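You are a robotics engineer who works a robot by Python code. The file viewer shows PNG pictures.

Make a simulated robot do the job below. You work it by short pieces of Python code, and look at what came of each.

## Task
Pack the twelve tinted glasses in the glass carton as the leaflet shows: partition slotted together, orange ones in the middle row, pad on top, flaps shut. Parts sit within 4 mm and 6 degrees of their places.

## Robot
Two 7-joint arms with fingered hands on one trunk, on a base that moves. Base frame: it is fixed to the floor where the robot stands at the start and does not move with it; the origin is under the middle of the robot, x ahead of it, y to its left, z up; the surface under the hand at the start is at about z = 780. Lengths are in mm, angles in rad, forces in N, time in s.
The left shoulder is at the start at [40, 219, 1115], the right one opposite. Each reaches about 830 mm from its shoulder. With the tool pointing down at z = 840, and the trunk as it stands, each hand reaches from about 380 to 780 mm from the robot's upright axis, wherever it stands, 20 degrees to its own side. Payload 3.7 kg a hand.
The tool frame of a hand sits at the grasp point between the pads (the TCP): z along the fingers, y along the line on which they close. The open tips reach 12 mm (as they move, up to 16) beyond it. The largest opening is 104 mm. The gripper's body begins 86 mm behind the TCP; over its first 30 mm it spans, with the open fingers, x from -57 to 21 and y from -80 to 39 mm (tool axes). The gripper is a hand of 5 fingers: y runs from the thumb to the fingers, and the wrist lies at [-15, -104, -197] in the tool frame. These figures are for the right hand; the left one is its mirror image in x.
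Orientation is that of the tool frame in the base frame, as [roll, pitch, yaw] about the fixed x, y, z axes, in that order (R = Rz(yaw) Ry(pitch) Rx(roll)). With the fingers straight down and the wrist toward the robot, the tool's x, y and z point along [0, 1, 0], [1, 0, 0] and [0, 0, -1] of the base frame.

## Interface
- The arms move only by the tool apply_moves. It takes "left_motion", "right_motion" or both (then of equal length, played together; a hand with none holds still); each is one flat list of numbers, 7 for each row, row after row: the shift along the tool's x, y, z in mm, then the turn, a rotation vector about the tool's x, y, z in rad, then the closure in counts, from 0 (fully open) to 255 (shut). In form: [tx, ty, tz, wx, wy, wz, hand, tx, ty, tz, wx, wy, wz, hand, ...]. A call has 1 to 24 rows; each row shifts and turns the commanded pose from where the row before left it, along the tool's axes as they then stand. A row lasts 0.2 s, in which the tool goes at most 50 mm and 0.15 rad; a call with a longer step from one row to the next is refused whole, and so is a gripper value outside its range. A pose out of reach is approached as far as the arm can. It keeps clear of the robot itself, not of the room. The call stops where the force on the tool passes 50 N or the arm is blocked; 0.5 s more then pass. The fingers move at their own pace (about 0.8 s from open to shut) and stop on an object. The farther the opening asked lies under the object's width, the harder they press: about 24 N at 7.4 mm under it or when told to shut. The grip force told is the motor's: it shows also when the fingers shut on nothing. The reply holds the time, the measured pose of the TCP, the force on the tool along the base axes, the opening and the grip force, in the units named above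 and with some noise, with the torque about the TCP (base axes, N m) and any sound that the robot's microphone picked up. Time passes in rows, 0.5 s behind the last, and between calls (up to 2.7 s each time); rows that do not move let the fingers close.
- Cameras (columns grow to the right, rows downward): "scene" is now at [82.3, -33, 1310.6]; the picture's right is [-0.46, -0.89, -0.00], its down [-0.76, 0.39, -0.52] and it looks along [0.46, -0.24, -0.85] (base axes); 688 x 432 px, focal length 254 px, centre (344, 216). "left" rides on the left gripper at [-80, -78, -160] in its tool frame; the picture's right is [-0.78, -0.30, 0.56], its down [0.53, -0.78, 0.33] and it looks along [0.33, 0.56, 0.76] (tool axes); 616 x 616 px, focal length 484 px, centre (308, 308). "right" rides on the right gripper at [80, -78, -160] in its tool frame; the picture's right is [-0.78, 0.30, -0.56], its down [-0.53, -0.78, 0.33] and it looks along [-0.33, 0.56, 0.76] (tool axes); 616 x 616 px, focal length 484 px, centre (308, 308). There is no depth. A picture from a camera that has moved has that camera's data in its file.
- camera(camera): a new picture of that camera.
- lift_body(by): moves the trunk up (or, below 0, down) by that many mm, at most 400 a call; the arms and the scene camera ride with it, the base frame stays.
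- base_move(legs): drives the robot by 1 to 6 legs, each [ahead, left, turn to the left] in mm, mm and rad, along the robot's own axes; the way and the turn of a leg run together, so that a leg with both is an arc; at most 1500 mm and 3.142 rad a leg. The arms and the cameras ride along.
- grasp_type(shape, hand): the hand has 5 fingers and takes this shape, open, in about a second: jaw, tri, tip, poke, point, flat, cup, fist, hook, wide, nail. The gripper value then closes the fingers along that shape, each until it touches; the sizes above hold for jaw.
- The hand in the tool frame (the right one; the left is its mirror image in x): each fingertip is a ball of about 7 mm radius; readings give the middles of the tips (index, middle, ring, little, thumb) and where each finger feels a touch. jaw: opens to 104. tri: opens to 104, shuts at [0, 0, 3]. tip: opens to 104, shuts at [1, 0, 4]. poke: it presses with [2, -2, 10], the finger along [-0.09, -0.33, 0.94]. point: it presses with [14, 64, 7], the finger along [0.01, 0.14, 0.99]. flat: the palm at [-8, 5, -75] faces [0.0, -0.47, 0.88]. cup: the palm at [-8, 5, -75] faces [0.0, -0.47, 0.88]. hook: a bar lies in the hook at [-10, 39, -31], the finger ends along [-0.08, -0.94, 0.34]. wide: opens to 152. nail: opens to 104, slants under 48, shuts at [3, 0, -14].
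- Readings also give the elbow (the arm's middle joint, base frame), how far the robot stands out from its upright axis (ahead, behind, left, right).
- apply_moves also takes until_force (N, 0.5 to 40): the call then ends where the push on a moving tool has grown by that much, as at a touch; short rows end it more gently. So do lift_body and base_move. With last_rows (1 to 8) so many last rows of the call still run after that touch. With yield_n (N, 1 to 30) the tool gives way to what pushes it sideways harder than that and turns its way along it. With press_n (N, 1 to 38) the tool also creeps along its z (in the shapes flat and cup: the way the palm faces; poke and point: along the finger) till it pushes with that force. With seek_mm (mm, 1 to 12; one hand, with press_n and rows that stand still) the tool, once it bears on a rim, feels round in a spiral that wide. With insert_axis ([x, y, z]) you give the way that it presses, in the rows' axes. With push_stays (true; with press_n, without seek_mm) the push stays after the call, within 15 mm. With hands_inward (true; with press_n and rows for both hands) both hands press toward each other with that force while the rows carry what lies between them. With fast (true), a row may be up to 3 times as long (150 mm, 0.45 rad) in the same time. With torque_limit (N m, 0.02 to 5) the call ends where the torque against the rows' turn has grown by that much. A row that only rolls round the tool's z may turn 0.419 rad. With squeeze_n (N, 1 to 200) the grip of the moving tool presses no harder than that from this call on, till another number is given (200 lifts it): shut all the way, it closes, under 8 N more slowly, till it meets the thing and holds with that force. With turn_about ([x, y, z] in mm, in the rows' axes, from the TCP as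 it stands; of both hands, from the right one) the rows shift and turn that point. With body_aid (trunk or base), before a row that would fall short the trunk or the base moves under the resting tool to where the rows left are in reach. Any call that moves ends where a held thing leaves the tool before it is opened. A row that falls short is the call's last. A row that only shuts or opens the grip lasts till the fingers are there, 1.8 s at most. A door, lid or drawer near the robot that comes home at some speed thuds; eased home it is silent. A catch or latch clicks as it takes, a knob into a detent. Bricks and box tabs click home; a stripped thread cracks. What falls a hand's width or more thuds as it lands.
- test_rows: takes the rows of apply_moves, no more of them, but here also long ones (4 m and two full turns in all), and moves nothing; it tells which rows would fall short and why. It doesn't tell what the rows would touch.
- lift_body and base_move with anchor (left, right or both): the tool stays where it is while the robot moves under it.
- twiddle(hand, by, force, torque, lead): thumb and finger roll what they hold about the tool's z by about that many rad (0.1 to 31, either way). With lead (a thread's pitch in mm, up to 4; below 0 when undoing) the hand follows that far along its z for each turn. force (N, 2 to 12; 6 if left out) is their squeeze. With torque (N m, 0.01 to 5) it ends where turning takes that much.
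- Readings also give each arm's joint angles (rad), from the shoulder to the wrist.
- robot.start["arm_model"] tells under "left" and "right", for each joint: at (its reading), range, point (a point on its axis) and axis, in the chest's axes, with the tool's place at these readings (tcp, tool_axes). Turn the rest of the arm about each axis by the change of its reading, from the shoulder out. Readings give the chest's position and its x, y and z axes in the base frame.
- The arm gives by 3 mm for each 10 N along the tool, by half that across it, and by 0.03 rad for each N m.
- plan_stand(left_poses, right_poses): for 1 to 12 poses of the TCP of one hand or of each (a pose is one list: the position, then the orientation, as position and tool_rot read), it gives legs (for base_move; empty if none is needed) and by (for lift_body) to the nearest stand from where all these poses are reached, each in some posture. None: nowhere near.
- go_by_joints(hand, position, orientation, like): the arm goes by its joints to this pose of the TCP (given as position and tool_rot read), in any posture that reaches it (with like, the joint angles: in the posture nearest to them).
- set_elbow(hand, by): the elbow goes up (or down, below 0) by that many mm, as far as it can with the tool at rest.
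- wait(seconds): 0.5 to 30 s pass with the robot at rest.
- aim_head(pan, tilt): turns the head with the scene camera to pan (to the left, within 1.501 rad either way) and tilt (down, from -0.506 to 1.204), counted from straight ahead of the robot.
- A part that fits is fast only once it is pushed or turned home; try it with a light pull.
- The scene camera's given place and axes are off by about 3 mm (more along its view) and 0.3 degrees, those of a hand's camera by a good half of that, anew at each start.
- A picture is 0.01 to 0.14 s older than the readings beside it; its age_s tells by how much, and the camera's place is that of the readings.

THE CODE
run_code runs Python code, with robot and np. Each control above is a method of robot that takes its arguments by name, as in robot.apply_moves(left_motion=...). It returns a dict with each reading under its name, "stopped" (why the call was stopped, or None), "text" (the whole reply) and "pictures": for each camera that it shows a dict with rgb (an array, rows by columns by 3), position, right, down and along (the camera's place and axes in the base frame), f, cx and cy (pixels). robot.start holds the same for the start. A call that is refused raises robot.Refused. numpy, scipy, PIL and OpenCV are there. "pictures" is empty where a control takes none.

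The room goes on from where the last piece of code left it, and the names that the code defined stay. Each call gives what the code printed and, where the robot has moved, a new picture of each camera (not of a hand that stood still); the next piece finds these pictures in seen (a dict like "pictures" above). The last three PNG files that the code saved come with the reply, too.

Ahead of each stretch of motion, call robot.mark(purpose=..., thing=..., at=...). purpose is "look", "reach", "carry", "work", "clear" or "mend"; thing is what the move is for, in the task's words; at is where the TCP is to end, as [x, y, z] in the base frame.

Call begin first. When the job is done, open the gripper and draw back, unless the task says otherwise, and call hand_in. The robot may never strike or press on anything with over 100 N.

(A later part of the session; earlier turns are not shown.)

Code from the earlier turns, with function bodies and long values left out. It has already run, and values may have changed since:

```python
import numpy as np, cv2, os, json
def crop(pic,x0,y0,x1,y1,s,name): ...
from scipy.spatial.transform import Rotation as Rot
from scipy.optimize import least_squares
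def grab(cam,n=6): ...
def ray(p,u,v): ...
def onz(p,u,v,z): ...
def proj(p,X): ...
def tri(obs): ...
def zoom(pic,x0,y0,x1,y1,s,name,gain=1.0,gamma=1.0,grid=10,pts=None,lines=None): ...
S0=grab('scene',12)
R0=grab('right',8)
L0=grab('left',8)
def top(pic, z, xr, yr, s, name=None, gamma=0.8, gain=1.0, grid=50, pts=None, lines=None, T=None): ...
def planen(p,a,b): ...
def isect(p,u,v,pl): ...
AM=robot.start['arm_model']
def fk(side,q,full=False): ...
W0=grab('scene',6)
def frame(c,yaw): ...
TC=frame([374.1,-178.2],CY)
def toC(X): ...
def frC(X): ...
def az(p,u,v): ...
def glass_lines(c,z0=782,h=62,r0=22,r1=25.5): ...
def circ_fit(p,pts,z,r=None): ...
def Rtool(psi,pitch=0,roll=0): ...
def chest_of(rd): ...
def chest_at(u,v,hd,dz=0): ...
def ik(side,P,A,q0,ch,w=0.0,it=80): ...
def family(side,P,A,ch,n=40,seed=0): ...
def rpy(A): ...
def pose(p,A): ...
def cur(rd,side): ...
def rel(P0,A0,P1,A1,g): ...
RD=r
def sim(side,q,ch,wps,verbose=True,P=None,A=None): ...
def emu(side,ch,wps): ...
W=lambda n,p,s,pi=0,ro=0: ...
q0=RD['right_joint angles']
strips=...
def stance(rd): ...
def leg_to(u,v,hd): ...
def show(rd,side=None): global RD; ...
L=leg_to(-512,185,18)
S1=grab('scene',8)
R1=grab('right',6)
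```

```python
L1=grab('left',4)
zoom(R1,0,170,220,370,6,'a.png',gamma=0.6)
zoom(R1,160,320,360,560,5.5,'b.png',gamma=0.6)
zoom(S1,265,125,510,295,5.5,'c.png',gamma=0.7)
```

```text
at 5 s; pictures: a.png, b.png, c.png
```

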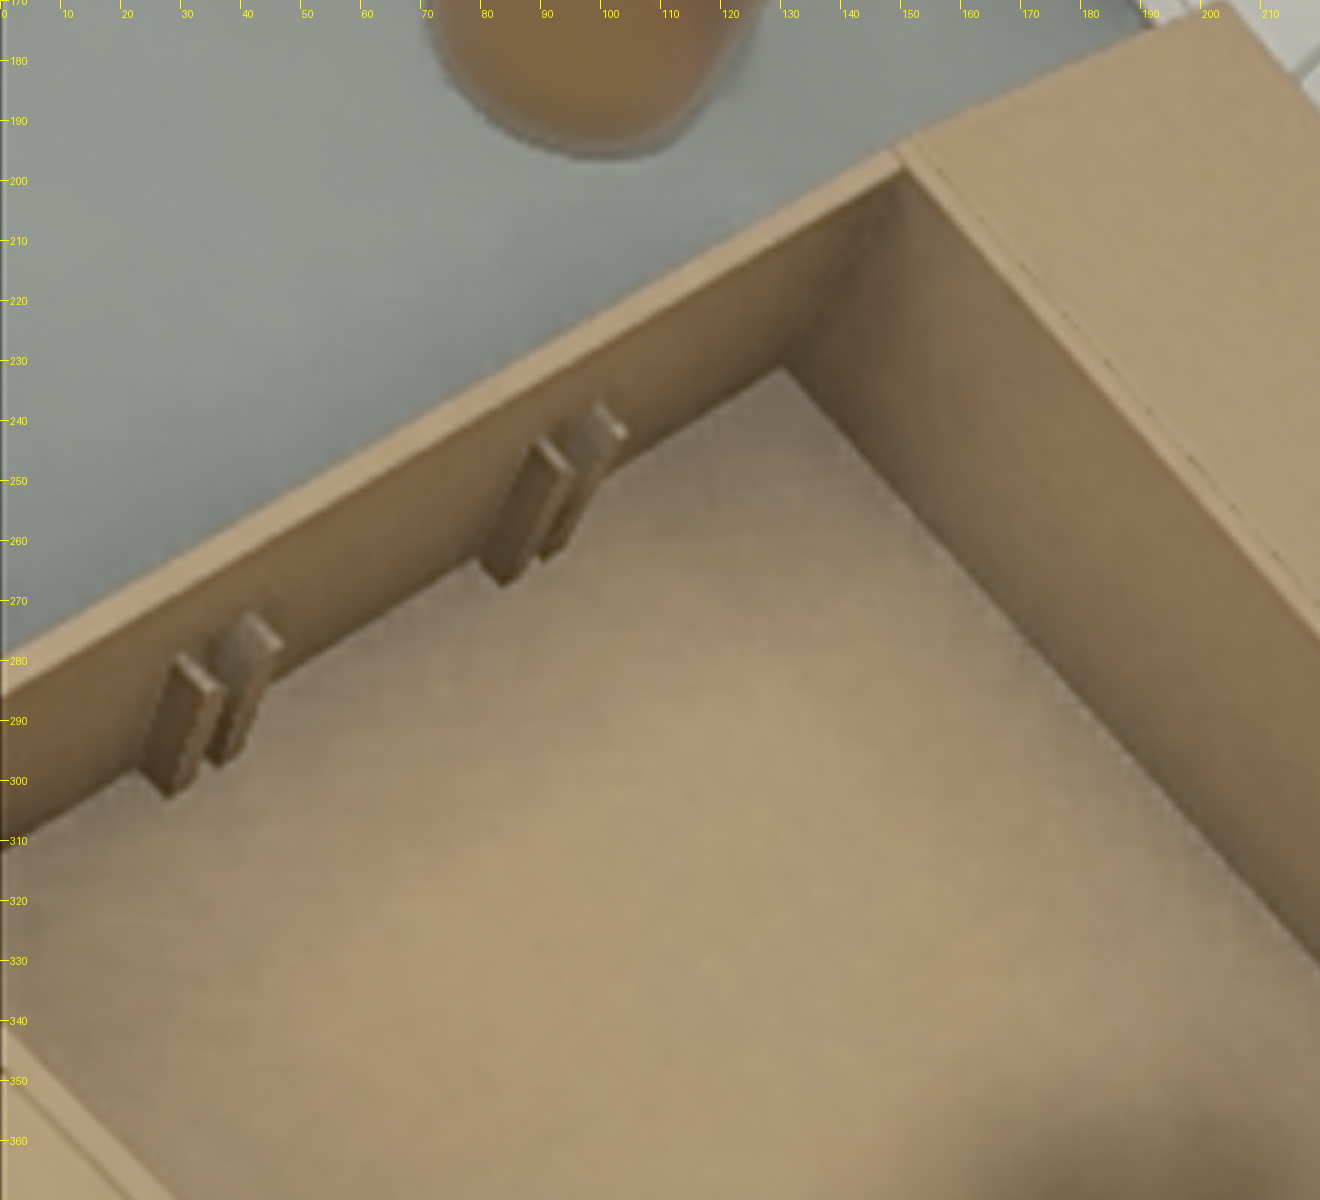

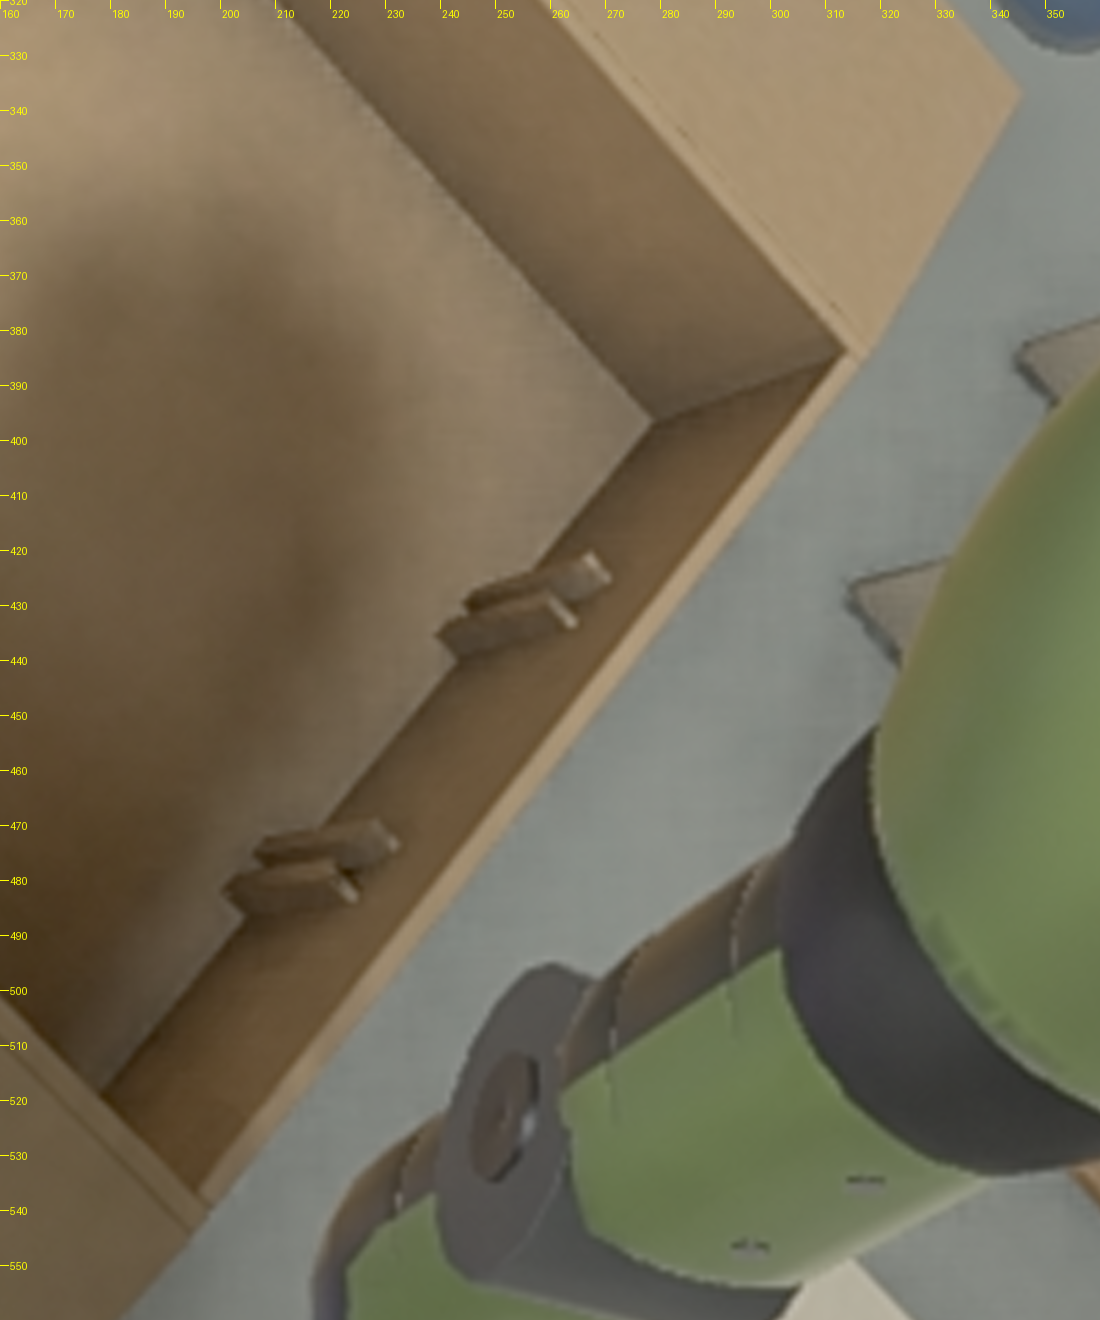

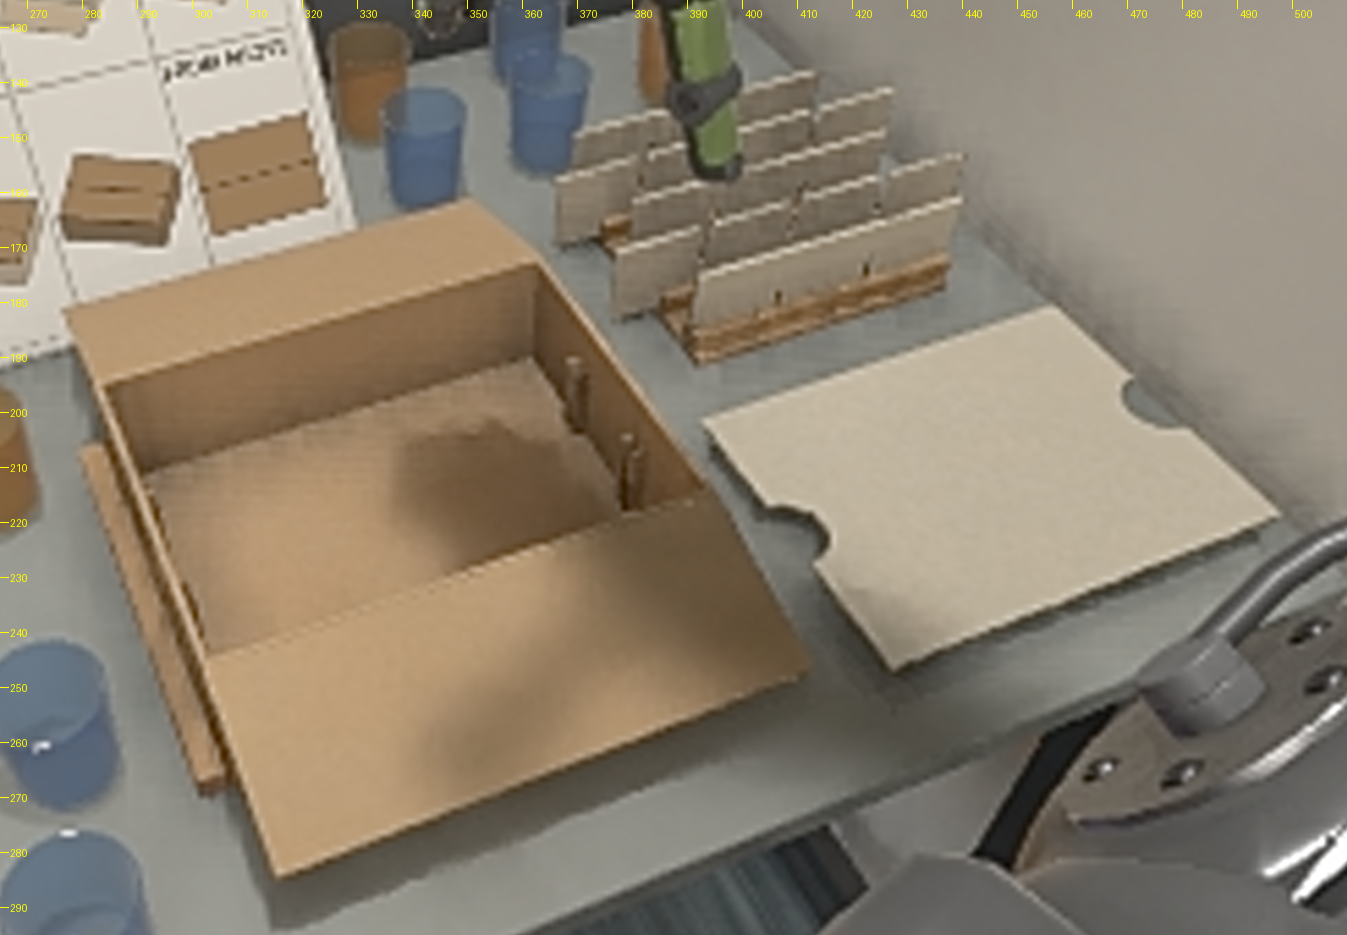

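```python
from scipy.ndimage import map_coordinates, gaussian_filter1d
for p,n in[(S0,'scene'),(W0,'scene'),(S1,'scene'),(R0,'right'),(R1,'right'),(L0,'left'),(L1,'left')]: p['cam']=n
CAL={'scene':np.zeros(6),'right':np.zeros(6),'left':np.zeros(6)}
def cal(p,c=None,ex=None):
    c=CAL[p['cam']] if c is None else c
    M=np.array([p['right'],p['down'],p['along']]).T
    U,_,Vt=np.linalg.svd(M);M=U@Vt
    q=dict(p);pos=np.array(p['position'])+M@c[:3];M=M@Rot.from_rotvec(np.radians(c[3:])).as_matrix()
    if ex is not None: pos=pos+ex[:3];M=Rot.from_rotvec(np.radians(ex[3:])).as_matrix()@M
    q['position']=pos;q['right'],q['down'],q['along']=M.T;return q
def find_edge(p,X0,X1,rng=2.5,n=14,t0=.08,t1=.92,sign=0,thr=2.0):
    a=np.asarray(p['rgb'],float);out=[]
    for t in np.linspace(t0,t1,n):
        X=X0+(X1-X0)*t;q=proj(p,X);d=proj(p,X+(X1-X0)*.01)-q;d/=np.linalg.norm(d);nn=np.array([-d[1],d[0]])
        if not(5<q[0]<a.shape[1]-5 and 5<q[1]<a.shape[0]-5):continue
        s=np.arange(-rng-1,rng+1.01,.1);l=np.arange(-2,2.1,1)
        pts=q+s[:,None,None]*nn+l[None,:,None]*d-.5
        prof=np.stack([map_coordinates(a[...,c],[pts[...,1],pts[...,0]],order=1).mean(1) for c in range(3)],1)
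        g=gaussian_filter1d(prof,5,axis=0,order=1,mode='nearest')*10
        m=np.linalg.norm(g,axis=1) if sign==0 else sign*g.sum(1)/1.73
        i=10+np.argmax(m[10:-10])
        if m[i]>thr and 10<i<len(s)-11: out.append(q+s[i]*nn)
    return np.array(out).reshape(-1,2)
def line_res(p,X0,X1,obs):
    a,b=proj(p,np.array([X0,X1]));d=(b-a)/np.linalg.norm(b-a);return (obs-a)@np.array([-d[1],d[0]])
def box_pts(m):
    cx,cy,yaw,a,b,zr,zf,px,py,pyaw,pa,pb,pz=m
    T=frame([cx,cy],np.radians(yaw));f=lambda u,v,z:T[:3,:3]@[u,v,z]+T[:3,3]
    T2=frame([px,py],np.radians(pyaw));g=lambda u,v,z:T2[:3,:3]@[u,v,z]+T2[:3,3]
    D={}
    for n,su,sv in[('FL',1,1),('FR',1,-1),('NR',-1,-1),('NL',-1,1)]:
        D[n]=f(su*b,sv*a,zr);D['f'+n]=f(su*b,sv*a,zf);D['p'+n]=g(su*pb,sv*pa,pz)
    return D
views={'S0':S0,'W0':W0,'S1':S1,'R0':R0,'R1':R1}
PO=[('S0','FL',283,180.3),('S0','FR',376.5,157.2),('S0','NR',407.2,213.6),('S0','NL',300.3,245.3),('S0','fFL',289,197.3),('S0','fFR',374,175.3),
('W0','FR',188.3,206.6),('W0','NR',256,231.5),('W0','NL',177.6,350.5),('W0','fFR',203,222.3),('W0','fFL',127,316.5),('W0','pFL',245.7,214),('W0','pFR',290.3,151.6),
('S1','FL',284,185.3),('S1','FR',362.5,172.8),('S1','NR',393,214),('S1','fFR',362,190),
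('R0','FR',146.5,322.7),('R0','fFR',124.5,344.7),('R0','pFL',110.7,462.5),('R0','pFR',308.5,600.5),
('R1','FL',151,197.7),('R1','fFL',130.3,231),('R1','FR',314,383.5),('R1','fFR',278.5,396.8),('R1','NR',196,537),
('S0','pFL',408.3,193.3),('S0','pFR',487.7,170.8),('S0','pNR',531.5,224.7),('S0','pNL',442.3,253.3),
('S1','pFL',392.7,201.7),('S1','pFR',456.7,180.7),('S1','pNR',498,218.5),('S1','pNL',427.5,246.5)]
EO=[]
m0=np.array([374.1,-178.2,-8.75,115,85.5,857,784,243,-447,-8.75,114,84,803])
vn=list(views)
def unpack(x):
    c={'scene':x[13:19],'right':x[19:25]}
    return x[:13],{k:cal(views[k],c[views[k]['cam']],x[25+6*i:31+6*i]) for i,k in enumerate(vn)}
def resid(x):
    m,V=unpack(x);D=box_pts(m);r=[]
    for v,n,a,b in PO: r+=list((proj(V[v],D[n])-[a,b])/.4)
    for v,n0,n1,obs in EO: r+=list(line_res(V[v],D[n0],D[n1],obs)/.5)
    r+=list(x[13:16]/2.5)+list(x[16:19]/.3)+list(x[19:22]/1.5)+list(x[22:25]/.17)
    for i in range(len(vn)): r+=list(x[25+6*i:28+6*i]/.4)+list(x[28+6*i:31+6*i]/.05)
    return np.array(r)
x=np.r_[m0,np.zeros(12+6*len(vn))]
x=least_squares(resid,x,loss='soft_l1').x;print(x[:13],x[13:25])
ED={'S0':['FL FR','FR NR','NL FL','fFL fFR','pFL pFR','pNL pFL','pFR pNR'],'W0':['FL FR','FR NR','NL FL','fFL fFR','pFL pFR'],'S1':['FL FR','FR NR','fFL fFR','pFL pFR','pNL pFL','pFR pNR','pNR pNL'],
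'R0':['FL FR','fFL fFR','pFL pFR','pNL pFL'],'R1':['FL FR','FR NR','NL FL','fFL fFR','NR NL']}
m,V=unpack(x);D=box_pts(m)
for v,l in ED.items():
    for e in l:
        a,b=e.split();o=find_edge(V[v],D[a],D[b],rng=1.5,n=20);rr=line_res(V[v],D[a],D[b],o) if len(o) else np.array([0]);print(v,e,len(o),np.median(rr).round(2),rr.std().round(2))
        if len(o)>2:EO.append((v,a,b,o))
s=least_squares(resid,x,loss='soft_l1');x=s.x;print(x[:13],x[13:25]);print(np.sqrt(np.diag(np.linalg.inv(s.jac.T@s.jac)))[:25])
```

```text
[ 378.27 -176.69   -8.88  116.67   86.93  851.33  783.21  245.35 -444.86   -8.87  114.68   85.17  795.89] [-0.19  0.2   0.74 -0.06 -0.32  0.14 -0.14 -1.1  -0.14 -0.08  0.12 -0.19]
S0 FL FR 20 -0.0 0.06
S0 FR NR 20 0.2 0.12
S0 NL FL 20 -0.3 0.09
S0 fFL fFR 20 0.2 0.06
S0 pFL pFR 20 -0.0 0.18
S0 pNL pFL 18 -0.2 0.3
S0 pFR pNR 20 0.0 0.12
W0 FL FR 20 -0.1 0.04
W0 FR NR 20 -0.0 0.11
W0 NL FL 20 -0.2 0.08
W0 fFL fFR 20 0.1 0.06
W0 pFL pFR 20 -0.1 0.09
S1 FL FR 20 -0.15 0.05
S1 FR NR 20 0.2 0.08
S1 fFL fFR 20 0.1 0.08
S1 pFL pFR 20 -0.2 0.05
S1 pNL pFL 17 -0.1 0.31
S1 pFR pNR 20 -0.2 0.25
S1 pNR pNL 20 0.1 0.06
R0 FL FR 12 -0.4 0.06
R0 fFL fFR 11 -0.4 0.03
R0 pFL pFR 16 0.0 0.27
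R0 pNL pFL 9 0.1 0.52
R1 FL FR 20 -0.1 0.0
R1 FR NR 20 -0.1 0.05
R1 NL FL 18 0.1 0.09
R1 fFL fFR 20 -0.0 0.04
R1 NR NL 18 -1.25 0.31
[ 377.77 -176.54   -8.86  116.77   87.29  851.03  782.33  244.46 -444.43   -9.    114.66   85.28  796.22] [ 0.17  1.05  0.8  -0.02 -0.3   0.19 -0.02 -2.2  -0.2  -0.24  0.05 -0.23]
[2.02 1.54 0.2  0.55 0.43 2.19 2.44 2.1  1.94 0.21 0.56 0.41 2.36 1.14 1.4  1.4  0.1  0.14 0.17 1.27 1.76 1.28 0.17 0.12 0.16]
at 5 s; pictures: none, as the robot has not moved
```

```python
m,V=unpack(x);CAL['scene']=x[13:19].copy();CAL['right']=x[19:25].copy()
TC=frame(m[:2],np.radians(m[2]));HA,HB,ZR,ZF=m[3:7]
def onC(p,u,v,ax,val):
    o,d=ray(p,u,v);o=toC(o);d=d@TC[:3,:3];return o+d*(val-o[ax])/d[ax]
r1=V['R1']
print('left wall tops',[onC(r1,*q,1,HA).round(1) for q in[(99.7,237),(89.7,243.3),(41.8,272.5),(29.8,279.3)]])
print('right wall tops',[onC(r1,*q,1,-HA).round(1) for q in[(270.6,425.3),(264.5,433.5),(232,473.5),(224.3,483)]])
print('floor',[onC(r1,*q,2,ZF).round(1) for q in[(90.7,263.5),(94,261.5),(83.7,267.8),(87.5,265.5),(28,303),(31.8,300.8),(36,298),(39.5,295.5),(239,435.5),(241.5,432.5),(244.3,430),(246.5,427),(200.5,481.7),(203,478.7),(206,476),(208.5,473)]])
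P_={'s1L':{'S0':(388.3,124.8),'R0':(274.5,300.5),'W0':(177,170.5),'S1':(369.7,149.3)},'s1R':{'S0':(443,112.3),'W0':(218.8,129.3),'S1':(413,138)},
's2L':{'S0':(383.2,135.8),'R0':(235.5,305.7),'W0':(180.4,183.5),'S1':(366,157.7)},'s2R':{'S0':(458.7,118.2),'W0':(235.7,126),'S1':(427.3,141.3)},
's3L':{'R0':(240,352),'S1':(380.3,161.7)},'s3R':{'S0':(456,128.3),'W0':(239.6,136.7),'S1':(426,149)},
's4L':{'S0':(393.8,154.5),'R0':(194.5,360.7),'W0':(204.5,192.3),'S1':(377,171)},'s4R':{'S0':(473,134.5),'W0':(257.2,132.3),'S1':(440,153.3)},
's5L':{'S0':(410,161),'R0':(198,412.7),'W0':(224.5,187.3),'S1':(391.8,174.7)},'s5R':{'S0':(471,146.2),'W0':(262.7,142),'S1':(440,161.3)},
's4bL':{'S0':(391.5,167),'R0':(174,378),'W0':(214,203.5),'S1':(376,183)},'s2bL':{'S0':(381.3,149.3),'R0':(214,324),'W0':(191,195.5),'S1':(366,169)}}
for n,o in P_.items():
    X,e=tri([(V[k],*q) for k,q in o.items()]);print(n,toC(X).round(1),np.abs(e).max(),[toC(onz(V[k],*q,836)).round(1)[:2] for k,q in o.items()])
top(V['R0'],836,(40,230),(-380,-140),5,'a.png',T=TC,grid=10,gamma=0.7)
```

```text
left wall tops [array([ 35.8, 116.8, 825.1]), array([ 25.1, 116.8, 824.3]), array([-23. , 116.8, 823.3]), array([-34.2, 116.8, 824.5])]
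right wall tops [array([  35.5, -116.8,  824.3]), array([  24.6, -116.8,  825.2]), array([ -23.3, -116.8,  823.3]), array([ -33.8, -116.8,  823. ])]
floor [array([ 32. , 110.8, 782.3]), array([ 35.9, 110.7, 782.3]), array([ 23.9, 110.9, 782.3]), array([ 28.3, 110.8, 782.3]), array([-35. , 111. , 782.3]), array([-31.4, 110.9, 782.3]), array([-27.2, 111. , 782.3]), array([-23.5, 111.2, 782.3]), array([  23.4, -110.5,  782.3]), array([  27.5, -110.5,  782.3]), array([  31.6, -111.1,  782.3]), array([  35.6, -110.9,  782.3]), array([ -35.1, -110.6,  782.3]), array([ -31.5, -110.6,  782.3]), array([ -27.8, -111.1,  782.3]), array([ -24.2, -111.1,  782.3])]
s1L [ 202.5 -200.3  836. ] 0.4 [array([ 203. , -200.5]), array([ 202.3, -200. ]), array([ 203.3, -201.6]), array([ 201.7, -199.1])]
s1R [ 212.4 -378.8  827.1] 0.7 [array([ 202.2, -371.7]), array([ 201.9, -371.5]), array([ 201.7, -366.9])]
s2L [ 168.4 -170.7  833.5] 0.5 [array([ 166.5, -169.8]), array([ 166.1, -170.4]), array([ 165.8, -170.7]), array([ 165.4, -167.5])]
s2R [ 168.  -403.6  833.2] 0.1 [array([ 164.8, -400.6]), array([ 165.2, -401.3]), array([ 164.8, -400. ])]
s3L [ 131.1 -200.5  834.1] 0.0 [array([ 130.1, -200.1]), array([ 128.9, -199.1])]
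s3R [ 120.4 -360.5  844.5] 0.6 [array([ 130.1, -370.9]), array([ 128.3, -366.4]), array([ 128.8, -369.4])]
s4L [  95.7 -170.4  833.5] 0.4 [array([  93.9, -168.6]), array([  94.1, -170.1]), array([  93.6, -169.9]), array([  92.7, -168.2])]
s4R [ 103.4 -411.4  824.4] 0.5 [array([  93.7, -401.1]), array([  92.4, -400.1]), array([  90.7, -396.6])]
s5L [  58.8 -198.9  836.8] 0.7 [array([  60.4, -197.9]), array([  58.7, -199.2]), array([  58.4, -199.9]), array([  60. , -200.2])]
s5R [  59.1 -373.7  833.2] 0.1 [array([  57. , -371.3]), array([  56.7, -371.1]), array([  56.1, -370.4])]
s4bL [  90.3 -169.8  790.6] 2.9 [array([  56.8, -145.9]), array([  69.9, -164.7]), array([  52.1, -151.1]), array([  46.1, -140.2])]
s2bL [ 161.7 -169.4  791.6] 1.9 [array([ 121.2, -145.5]), array([ 135.2, -164.3]), array([ 117.2, -150.5]), array([ 114.5, -142.2])]
at 5 s; pictures: a.png
```

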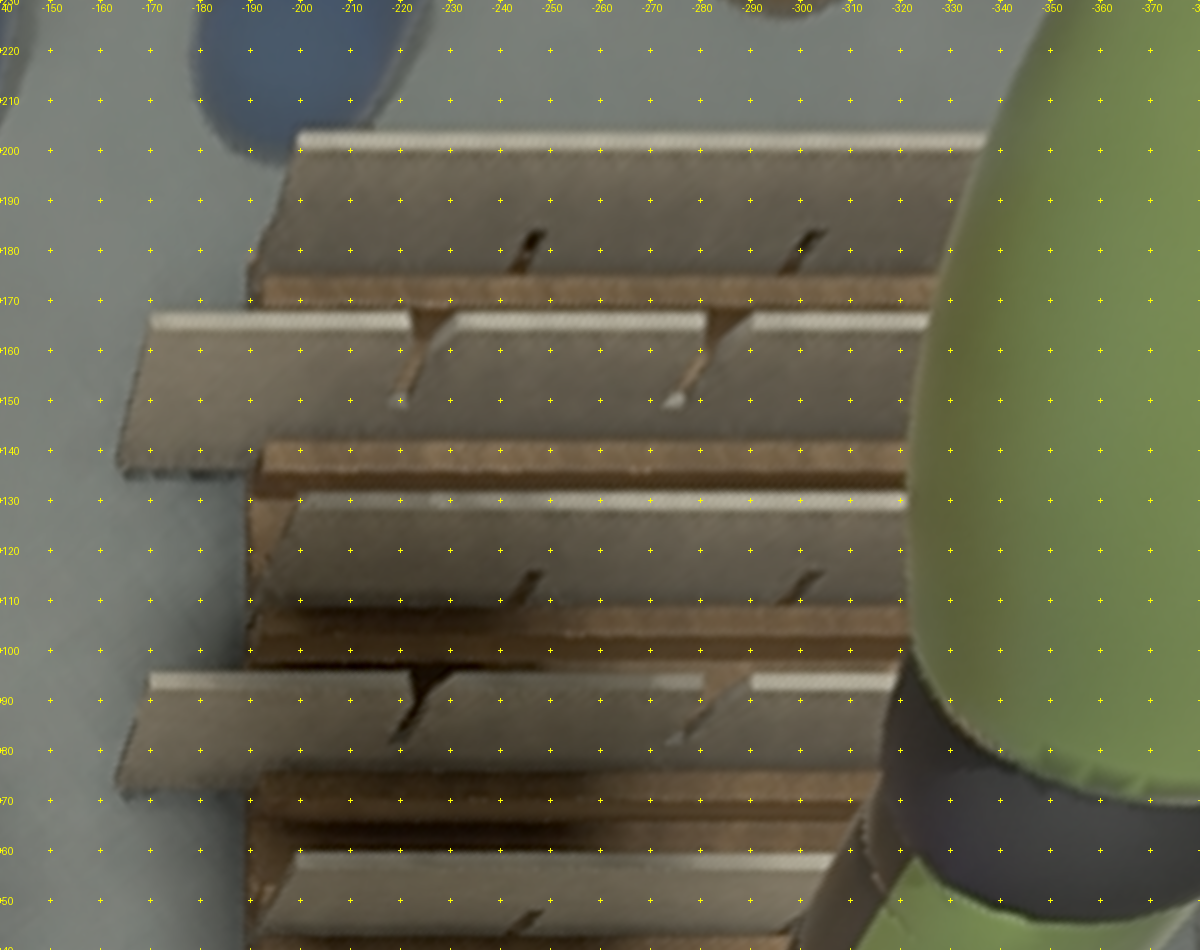

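```python
ch=chest_of(RD);print(stance(RD))
q0=np.array(RD['right_joint angles'])
strips=[W('long',[95,-256,826],0),W('up',[95,-256,920],0),W('in',[29,29,920],0),W('dn',[29,29,820],0),W('up',[29,29,900],0),W('long',[167,-256,826],0),W('dn',[-29,29,820],0),W('up',[0,0,920],0),W('s near',[58,-286,826],0),W('up',[58,-286,920],0),W('in',[0,59,920],90),W('dn',[0,59,820],90),W('s far',[203,-286,826],0),W('dn',[0,-59,820],90)]
Ph,Ah=frC([95,-256,900]),Rtool(0)
for like in ([0.4,1.1,-0.3,1.5,1.0,-1.1,0.3],[0.5,0.8,0,1.5,0.8,-1.3,0.2]):
    q,e,pts=ik('right',Ph,Ah,like,ch);print(q,e,pts[3])
    for t in np.linspace(0,1,9):
        p,a,pts,_=fk('right',q0+(q-q0)*t,True);pts=toC(pts@ch[1].T+ch[0]);print('   ',toC(ch[1]@p+ch[0]).round(),pts[3].round(),pts[5].round())
    sim('right',q,ch,strips)
```

```text
[-514.25  182.1    18.1     0.4 ]
[-0.14  1.43  0.26  1.48  1.28 -1.04  0.22] 0.020281187595514092 [-299.47 -307.43 1071.1 ]
    [ -78.  -38. 1077.] [-397. -273. 1296.] [-173.  -85. 1274.]
    [ -42.  -44. 1080.] [-369. -282. 1278.] [-143.  -94. 1273.]
    [  -6.  -55. 1078.] [-344. -290. 1255.] [-115. -108. 1266.]
    [  27.  -73. 1070.] [-324. -297. 1228.] [ -87. -126. 1255.]
    [  57.  -97. 1054.] [-309. -302. 1199.] [ -61. -148. 1237.]
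    [  81. -128. 1029.] [-298. -305. 1168.] [ -39. -174. 1212.]
    [  97. -166.  995.] [-293. -307. 1136.] [ -22. -203. 1181.]
    [ 103. -209.  952.] [-293. -308. 1103.] [ -12. -236. 1142.]
    [  95. -256.  900.] [-299. -307. 1071.] [  -9. -271. 1097.]
long       [-0.09  1.34  0.06  1.44  1.21 -0.88  0.23] elb [-301. -302. 1043.] vmin -307 err 0.0 marg 1.01
up         [-0.16  1.46  0.3   1.49  1.31 -1.07  0.22] elb [-298. -308. 1082.] vmin -308 err 0.0 marg 0.94
in         [-0.68  2.18  0.47  2.11  1.09 -0.93  1.54] elb [-204. -214. 1249.] vmin -309 err 0.0 marg 0.39
dn         [-1.02  2.2   0.49  2.06  0.74 -0.86  1.82] elb [-165. -196. 1202.] vmin -212 err 0.0 marg 0.13
up         [-0.74  2.18  0.46  2.11  1.02 -0.91  1.6 ] elb [-197. -210. 1242.] vmin -210 err 0.0 marg 0.19
long       [-1.12  1.98  0.43  1.06  2.19 -0.42 -0.07] elb [-198. -245. 1156.] vmin -261 err 0.1 marg 0.03
dn         [-0.77  2.54 -0.24  2.25  2.83  0.62 -0.1 ] elb [-168. -128. 1285.] vmin -246 err 70.8 marg 0.03
up         [-0.39  2.54 -0.36  2.18  2.83  0.22 -0.12] elb [-242. -154. 1344.] vmin -154 err 72.6 marg 0.03
s near     [-0.39  2.01 -0.51  1.51  2.57 -0.14 -0.37] elb [-259. -270. 1223.] vmin -270 err 62.9 marg 0.03
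up         [-0.15  2.17 -0.63  1.55  2.62 -0.31 -0.36] elb [-287. -255. 1279.] vmin -267 err 0.0 marg 0.25
in         [-0.78  2.15  0.48  1.73  2.6  -0.79 -1.21] elb [-195. -216. 1230.] vmin -277 err 0.0 marg 0.26
dn         [-1.09  2.16  0.55  1.68  2.62 -0.61 -1.37] elb [-167. -205. 1184.] vmin -215 err 0.0 marg 0.06
s far      [-1.12  2.13  0.16  0.92  2.83 -0.38 -0.49] elb [-173. -217. 1170.] vmin -247 err 24.5 marg 0.03
dn         [-0.96  1.91  0.44  1.57  2.58 -0.87 -1.57] elb [-219. -262. 1164.] vmin -269 err 18.1 marg 0.03
[ 0.18  1.1   0.34  1.48  0.97 -1.37  0.06] 0.001552431202920705 [-279.44 -270.51  982.18]
    [ -78.  -38. 1077.] [-397. -273. 1296.] [-173.  -85. 1274.]
    [ -39.  -48. 1089.] [-369. -289. 1266.] [-147.  -97. 1278.]
    [  -2.  -63. 1096.] [-344. -301. 1231.] [-122. -114. 1278.]
    [  33.  -87. 1097.] [-322. -308. 1192.] [ -98. -135. 1271.]
    [  64. -117. 1087.] [-304. -310. 1152.] [ -74. -160. 1257.]
    [  88. -152. 1063.] [-290. -307. 1109.] [ -52. -188. 1233.]
    [ 103. -190. 1024.] [-282. -299. 1066.] [ -33. -217. 1199.]
    [ 107. -226.  969.] [-278. -287. 1024.] [ -18. -246. 1153.]
    [  95. -256.  900.] [-279. -271.  982.] [  -9. -271. 1097.]
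long       [ 0.1   0.99  0.34  1.44  0.9  -1.22  0.01] elb [-293. -258.  949.] vmin -268 err 0.0 marg 0.68
up         [ 0.22  1.13  0.33  1.49  0.99 -1.4   0.07] elb [-275. -273.  992.] vmin -273 err 0.0 marg 0.60
in         [ 0.61  0.81 -0.28  2.11  0.61 -1.84  0.8 ] elb [-204. -183.  942.] vmin -272 err 0.0 marg 0.17
dn         [ 0.35  0.8  -0.32  2.06  0.45 -1.57  0.83] elb [-250. -196.  910.] vmin -196 err 0.0 marg 0.21
up         [ 0.55  0.81 -0.29  2.11  0.58 -1.79  0.8 ] elb [-214. -187.  935.] vmin -195 err 0.0 marg 0.22
long       [ 0.55  1.   -0.07  1.06  0.93 -1.12 -0.08] elb [-225. -233.  979.] vmin -248 err 0.0 marg 0.27
dn         [ 0.18  0.81 -0.25  2.27  0.41 -1.65  0.89] elb [-283. -209.  899.] vmin -257 err 0.0 marg 0.24
up         [ 0.45  0.88 -0.13  2.23  0.67 -1.85  0.79] elb [-233. -210.  939.] vmin -211 err 0.0 marg 0.16
s near     [-0.13  0.99  0.55  1.51  0.97 -1.22 -0.05] elb [-329. -272.  949.] vmin -272 err 0.0 marg 0.22
up         [-0.07  1.14  0.62  1.55  1.06 -1.4   0.02] elb [-312. -289.  992.] vmin -289 err 0.0 marg 0.61
in         [ 0.72  0.88 -0.31  1.73  1.57 -1.66 -0.72] elb [-192. -195.  973.] vmin -288 err 0.0 marg 0.35
dn         [ 0.51  0.86 -0.33  1.68  1.47 -1.48 -0.88] elb [-222. -199.  938.] vmin -200 err 0.0 marg 0.38
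s far      [ 0.9   0.95 -0.24  0.64  0.95 -1.04 -0.33] elb [-178. -204. 1012.] vmin -244 err 0.0 marg 0.56
dn         [ 0.31  1.03 -0.1   1.56  1.64 -1.53 -1.15] elb [-261. -249.  964.] vmin -256 err 0.0 marg 0.47
at 5 s; pictures: none, as the robot has not moved
```

```python
robot.mark(purpose='reach',thing='long partition strip',at=[*map(float,frC([95,-256,826]))])
r=robot.grasp_type(shape='tri',hand='right');show(r,'right')
Ph,Ah=frC([95,-256,895]),Rtool(0)
q,e,pts=ik('right',Ph,Ah,[0.05,1.22,0.32,1.48,1.08,-1.25,0.12],chest_of(RD));print(q,e,pts[3])
r=robot.go_by_joints(hand='right',position=Ph.tolist(),orientation=rpy(Ah).tolist(),like=q.tolist());show(r,'right')
def G_(cam,n=5):
    p=grab(cam,n);p['cam']=cam;p['rd']=RD;return p
R2=G_('right');S2=G_('scene')
zoom(S2,330,40,470,200,7,'a.png',gamma=0.7)
```

```text
t 5.8 stopped: None stance [-514.27  182.19   18.1     0.4 ] out [662.0, 373.0, 345.0, 550.0]
  right C [ -77.5  -40.5 1075.4] psi 18.2 z [-0.  0. -1.] F [-0.4  0.6 -0.2] T [-0.02 -0.03 -0.04] gap 101.7 ff 0.1 tri
    q [0.461, 2.241, -0.183, 2.271, 1.915, -0.878, 0.574] elb [-397. -276. 1298.]
    tips [[9.2, 58.2, 3.1], [-9.1, 58.4, 3.9], [-25.4, -7.2, -51.7], [-36.7, -7.6, -55.9], [0.1, -59.5, 1.0]]
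[ 0.08  1.21  0.28  1.48  1.08 -1.24  0.13] 0.0018101125579191412 [-290.86 -288.36 1010.84]
t 9.0 stopped: None stance [-514.38  179.65   18.1     2.6 ] out [662.0, 372.0, 345.0, 674.0]
  right C [  96.5 -255.4  895.3] psi 0.2 z [ 0.  0. -1.] F [-0.1  0.6  0.9] T [0.01 0.01 0.01] gap 101.7 ff 0.0 tri
    q [0.068, 1.213, 0.298, 1.497, 1.082, -1.243, 0.133] elb [-294. -289. 1013.]
    tips [[9.2, 58.2, 3.1], [-9.1, 58.4, 3.9], [-25.2, -6.6, -55.0], [-36.6, -8.0, -60.8], [0.2, -59.4, 2.5]]
at 9 s; pictures: scene, right, a.png
```

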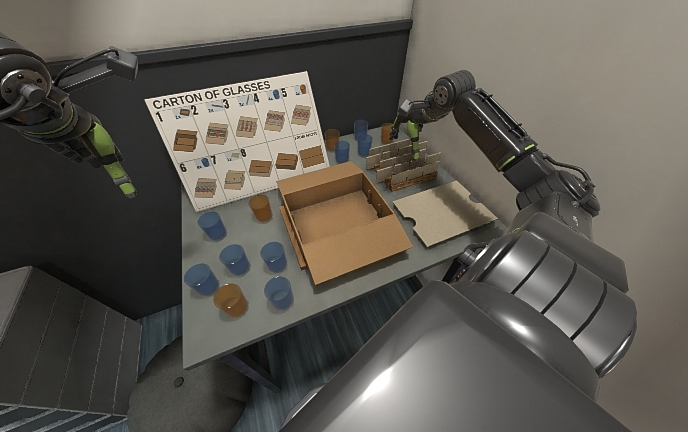

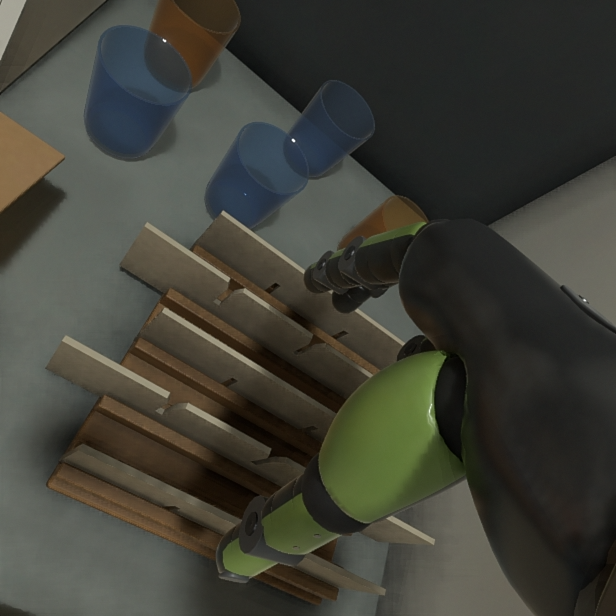

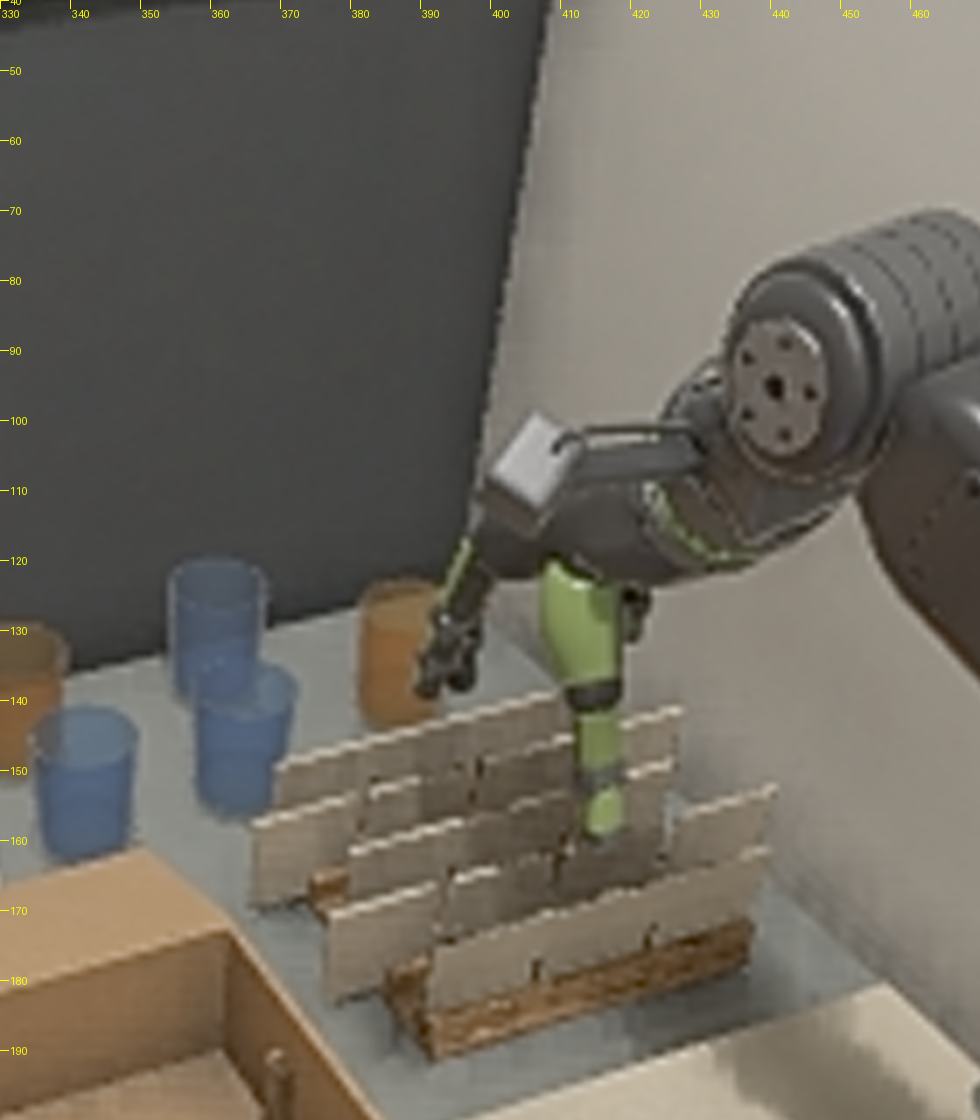

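```python
zoom(R2,30,195,290,500,4.5,'a.png',gamma=0.6)
zoom(R2,300,480,460,616,7,'b.png',gamma=0.6)
zoom(R2,70,0,440,250,3.6,'c.png',gamma=0.6)
```

```text
at 9 s; pictures: a.png, b.png, c.png
```

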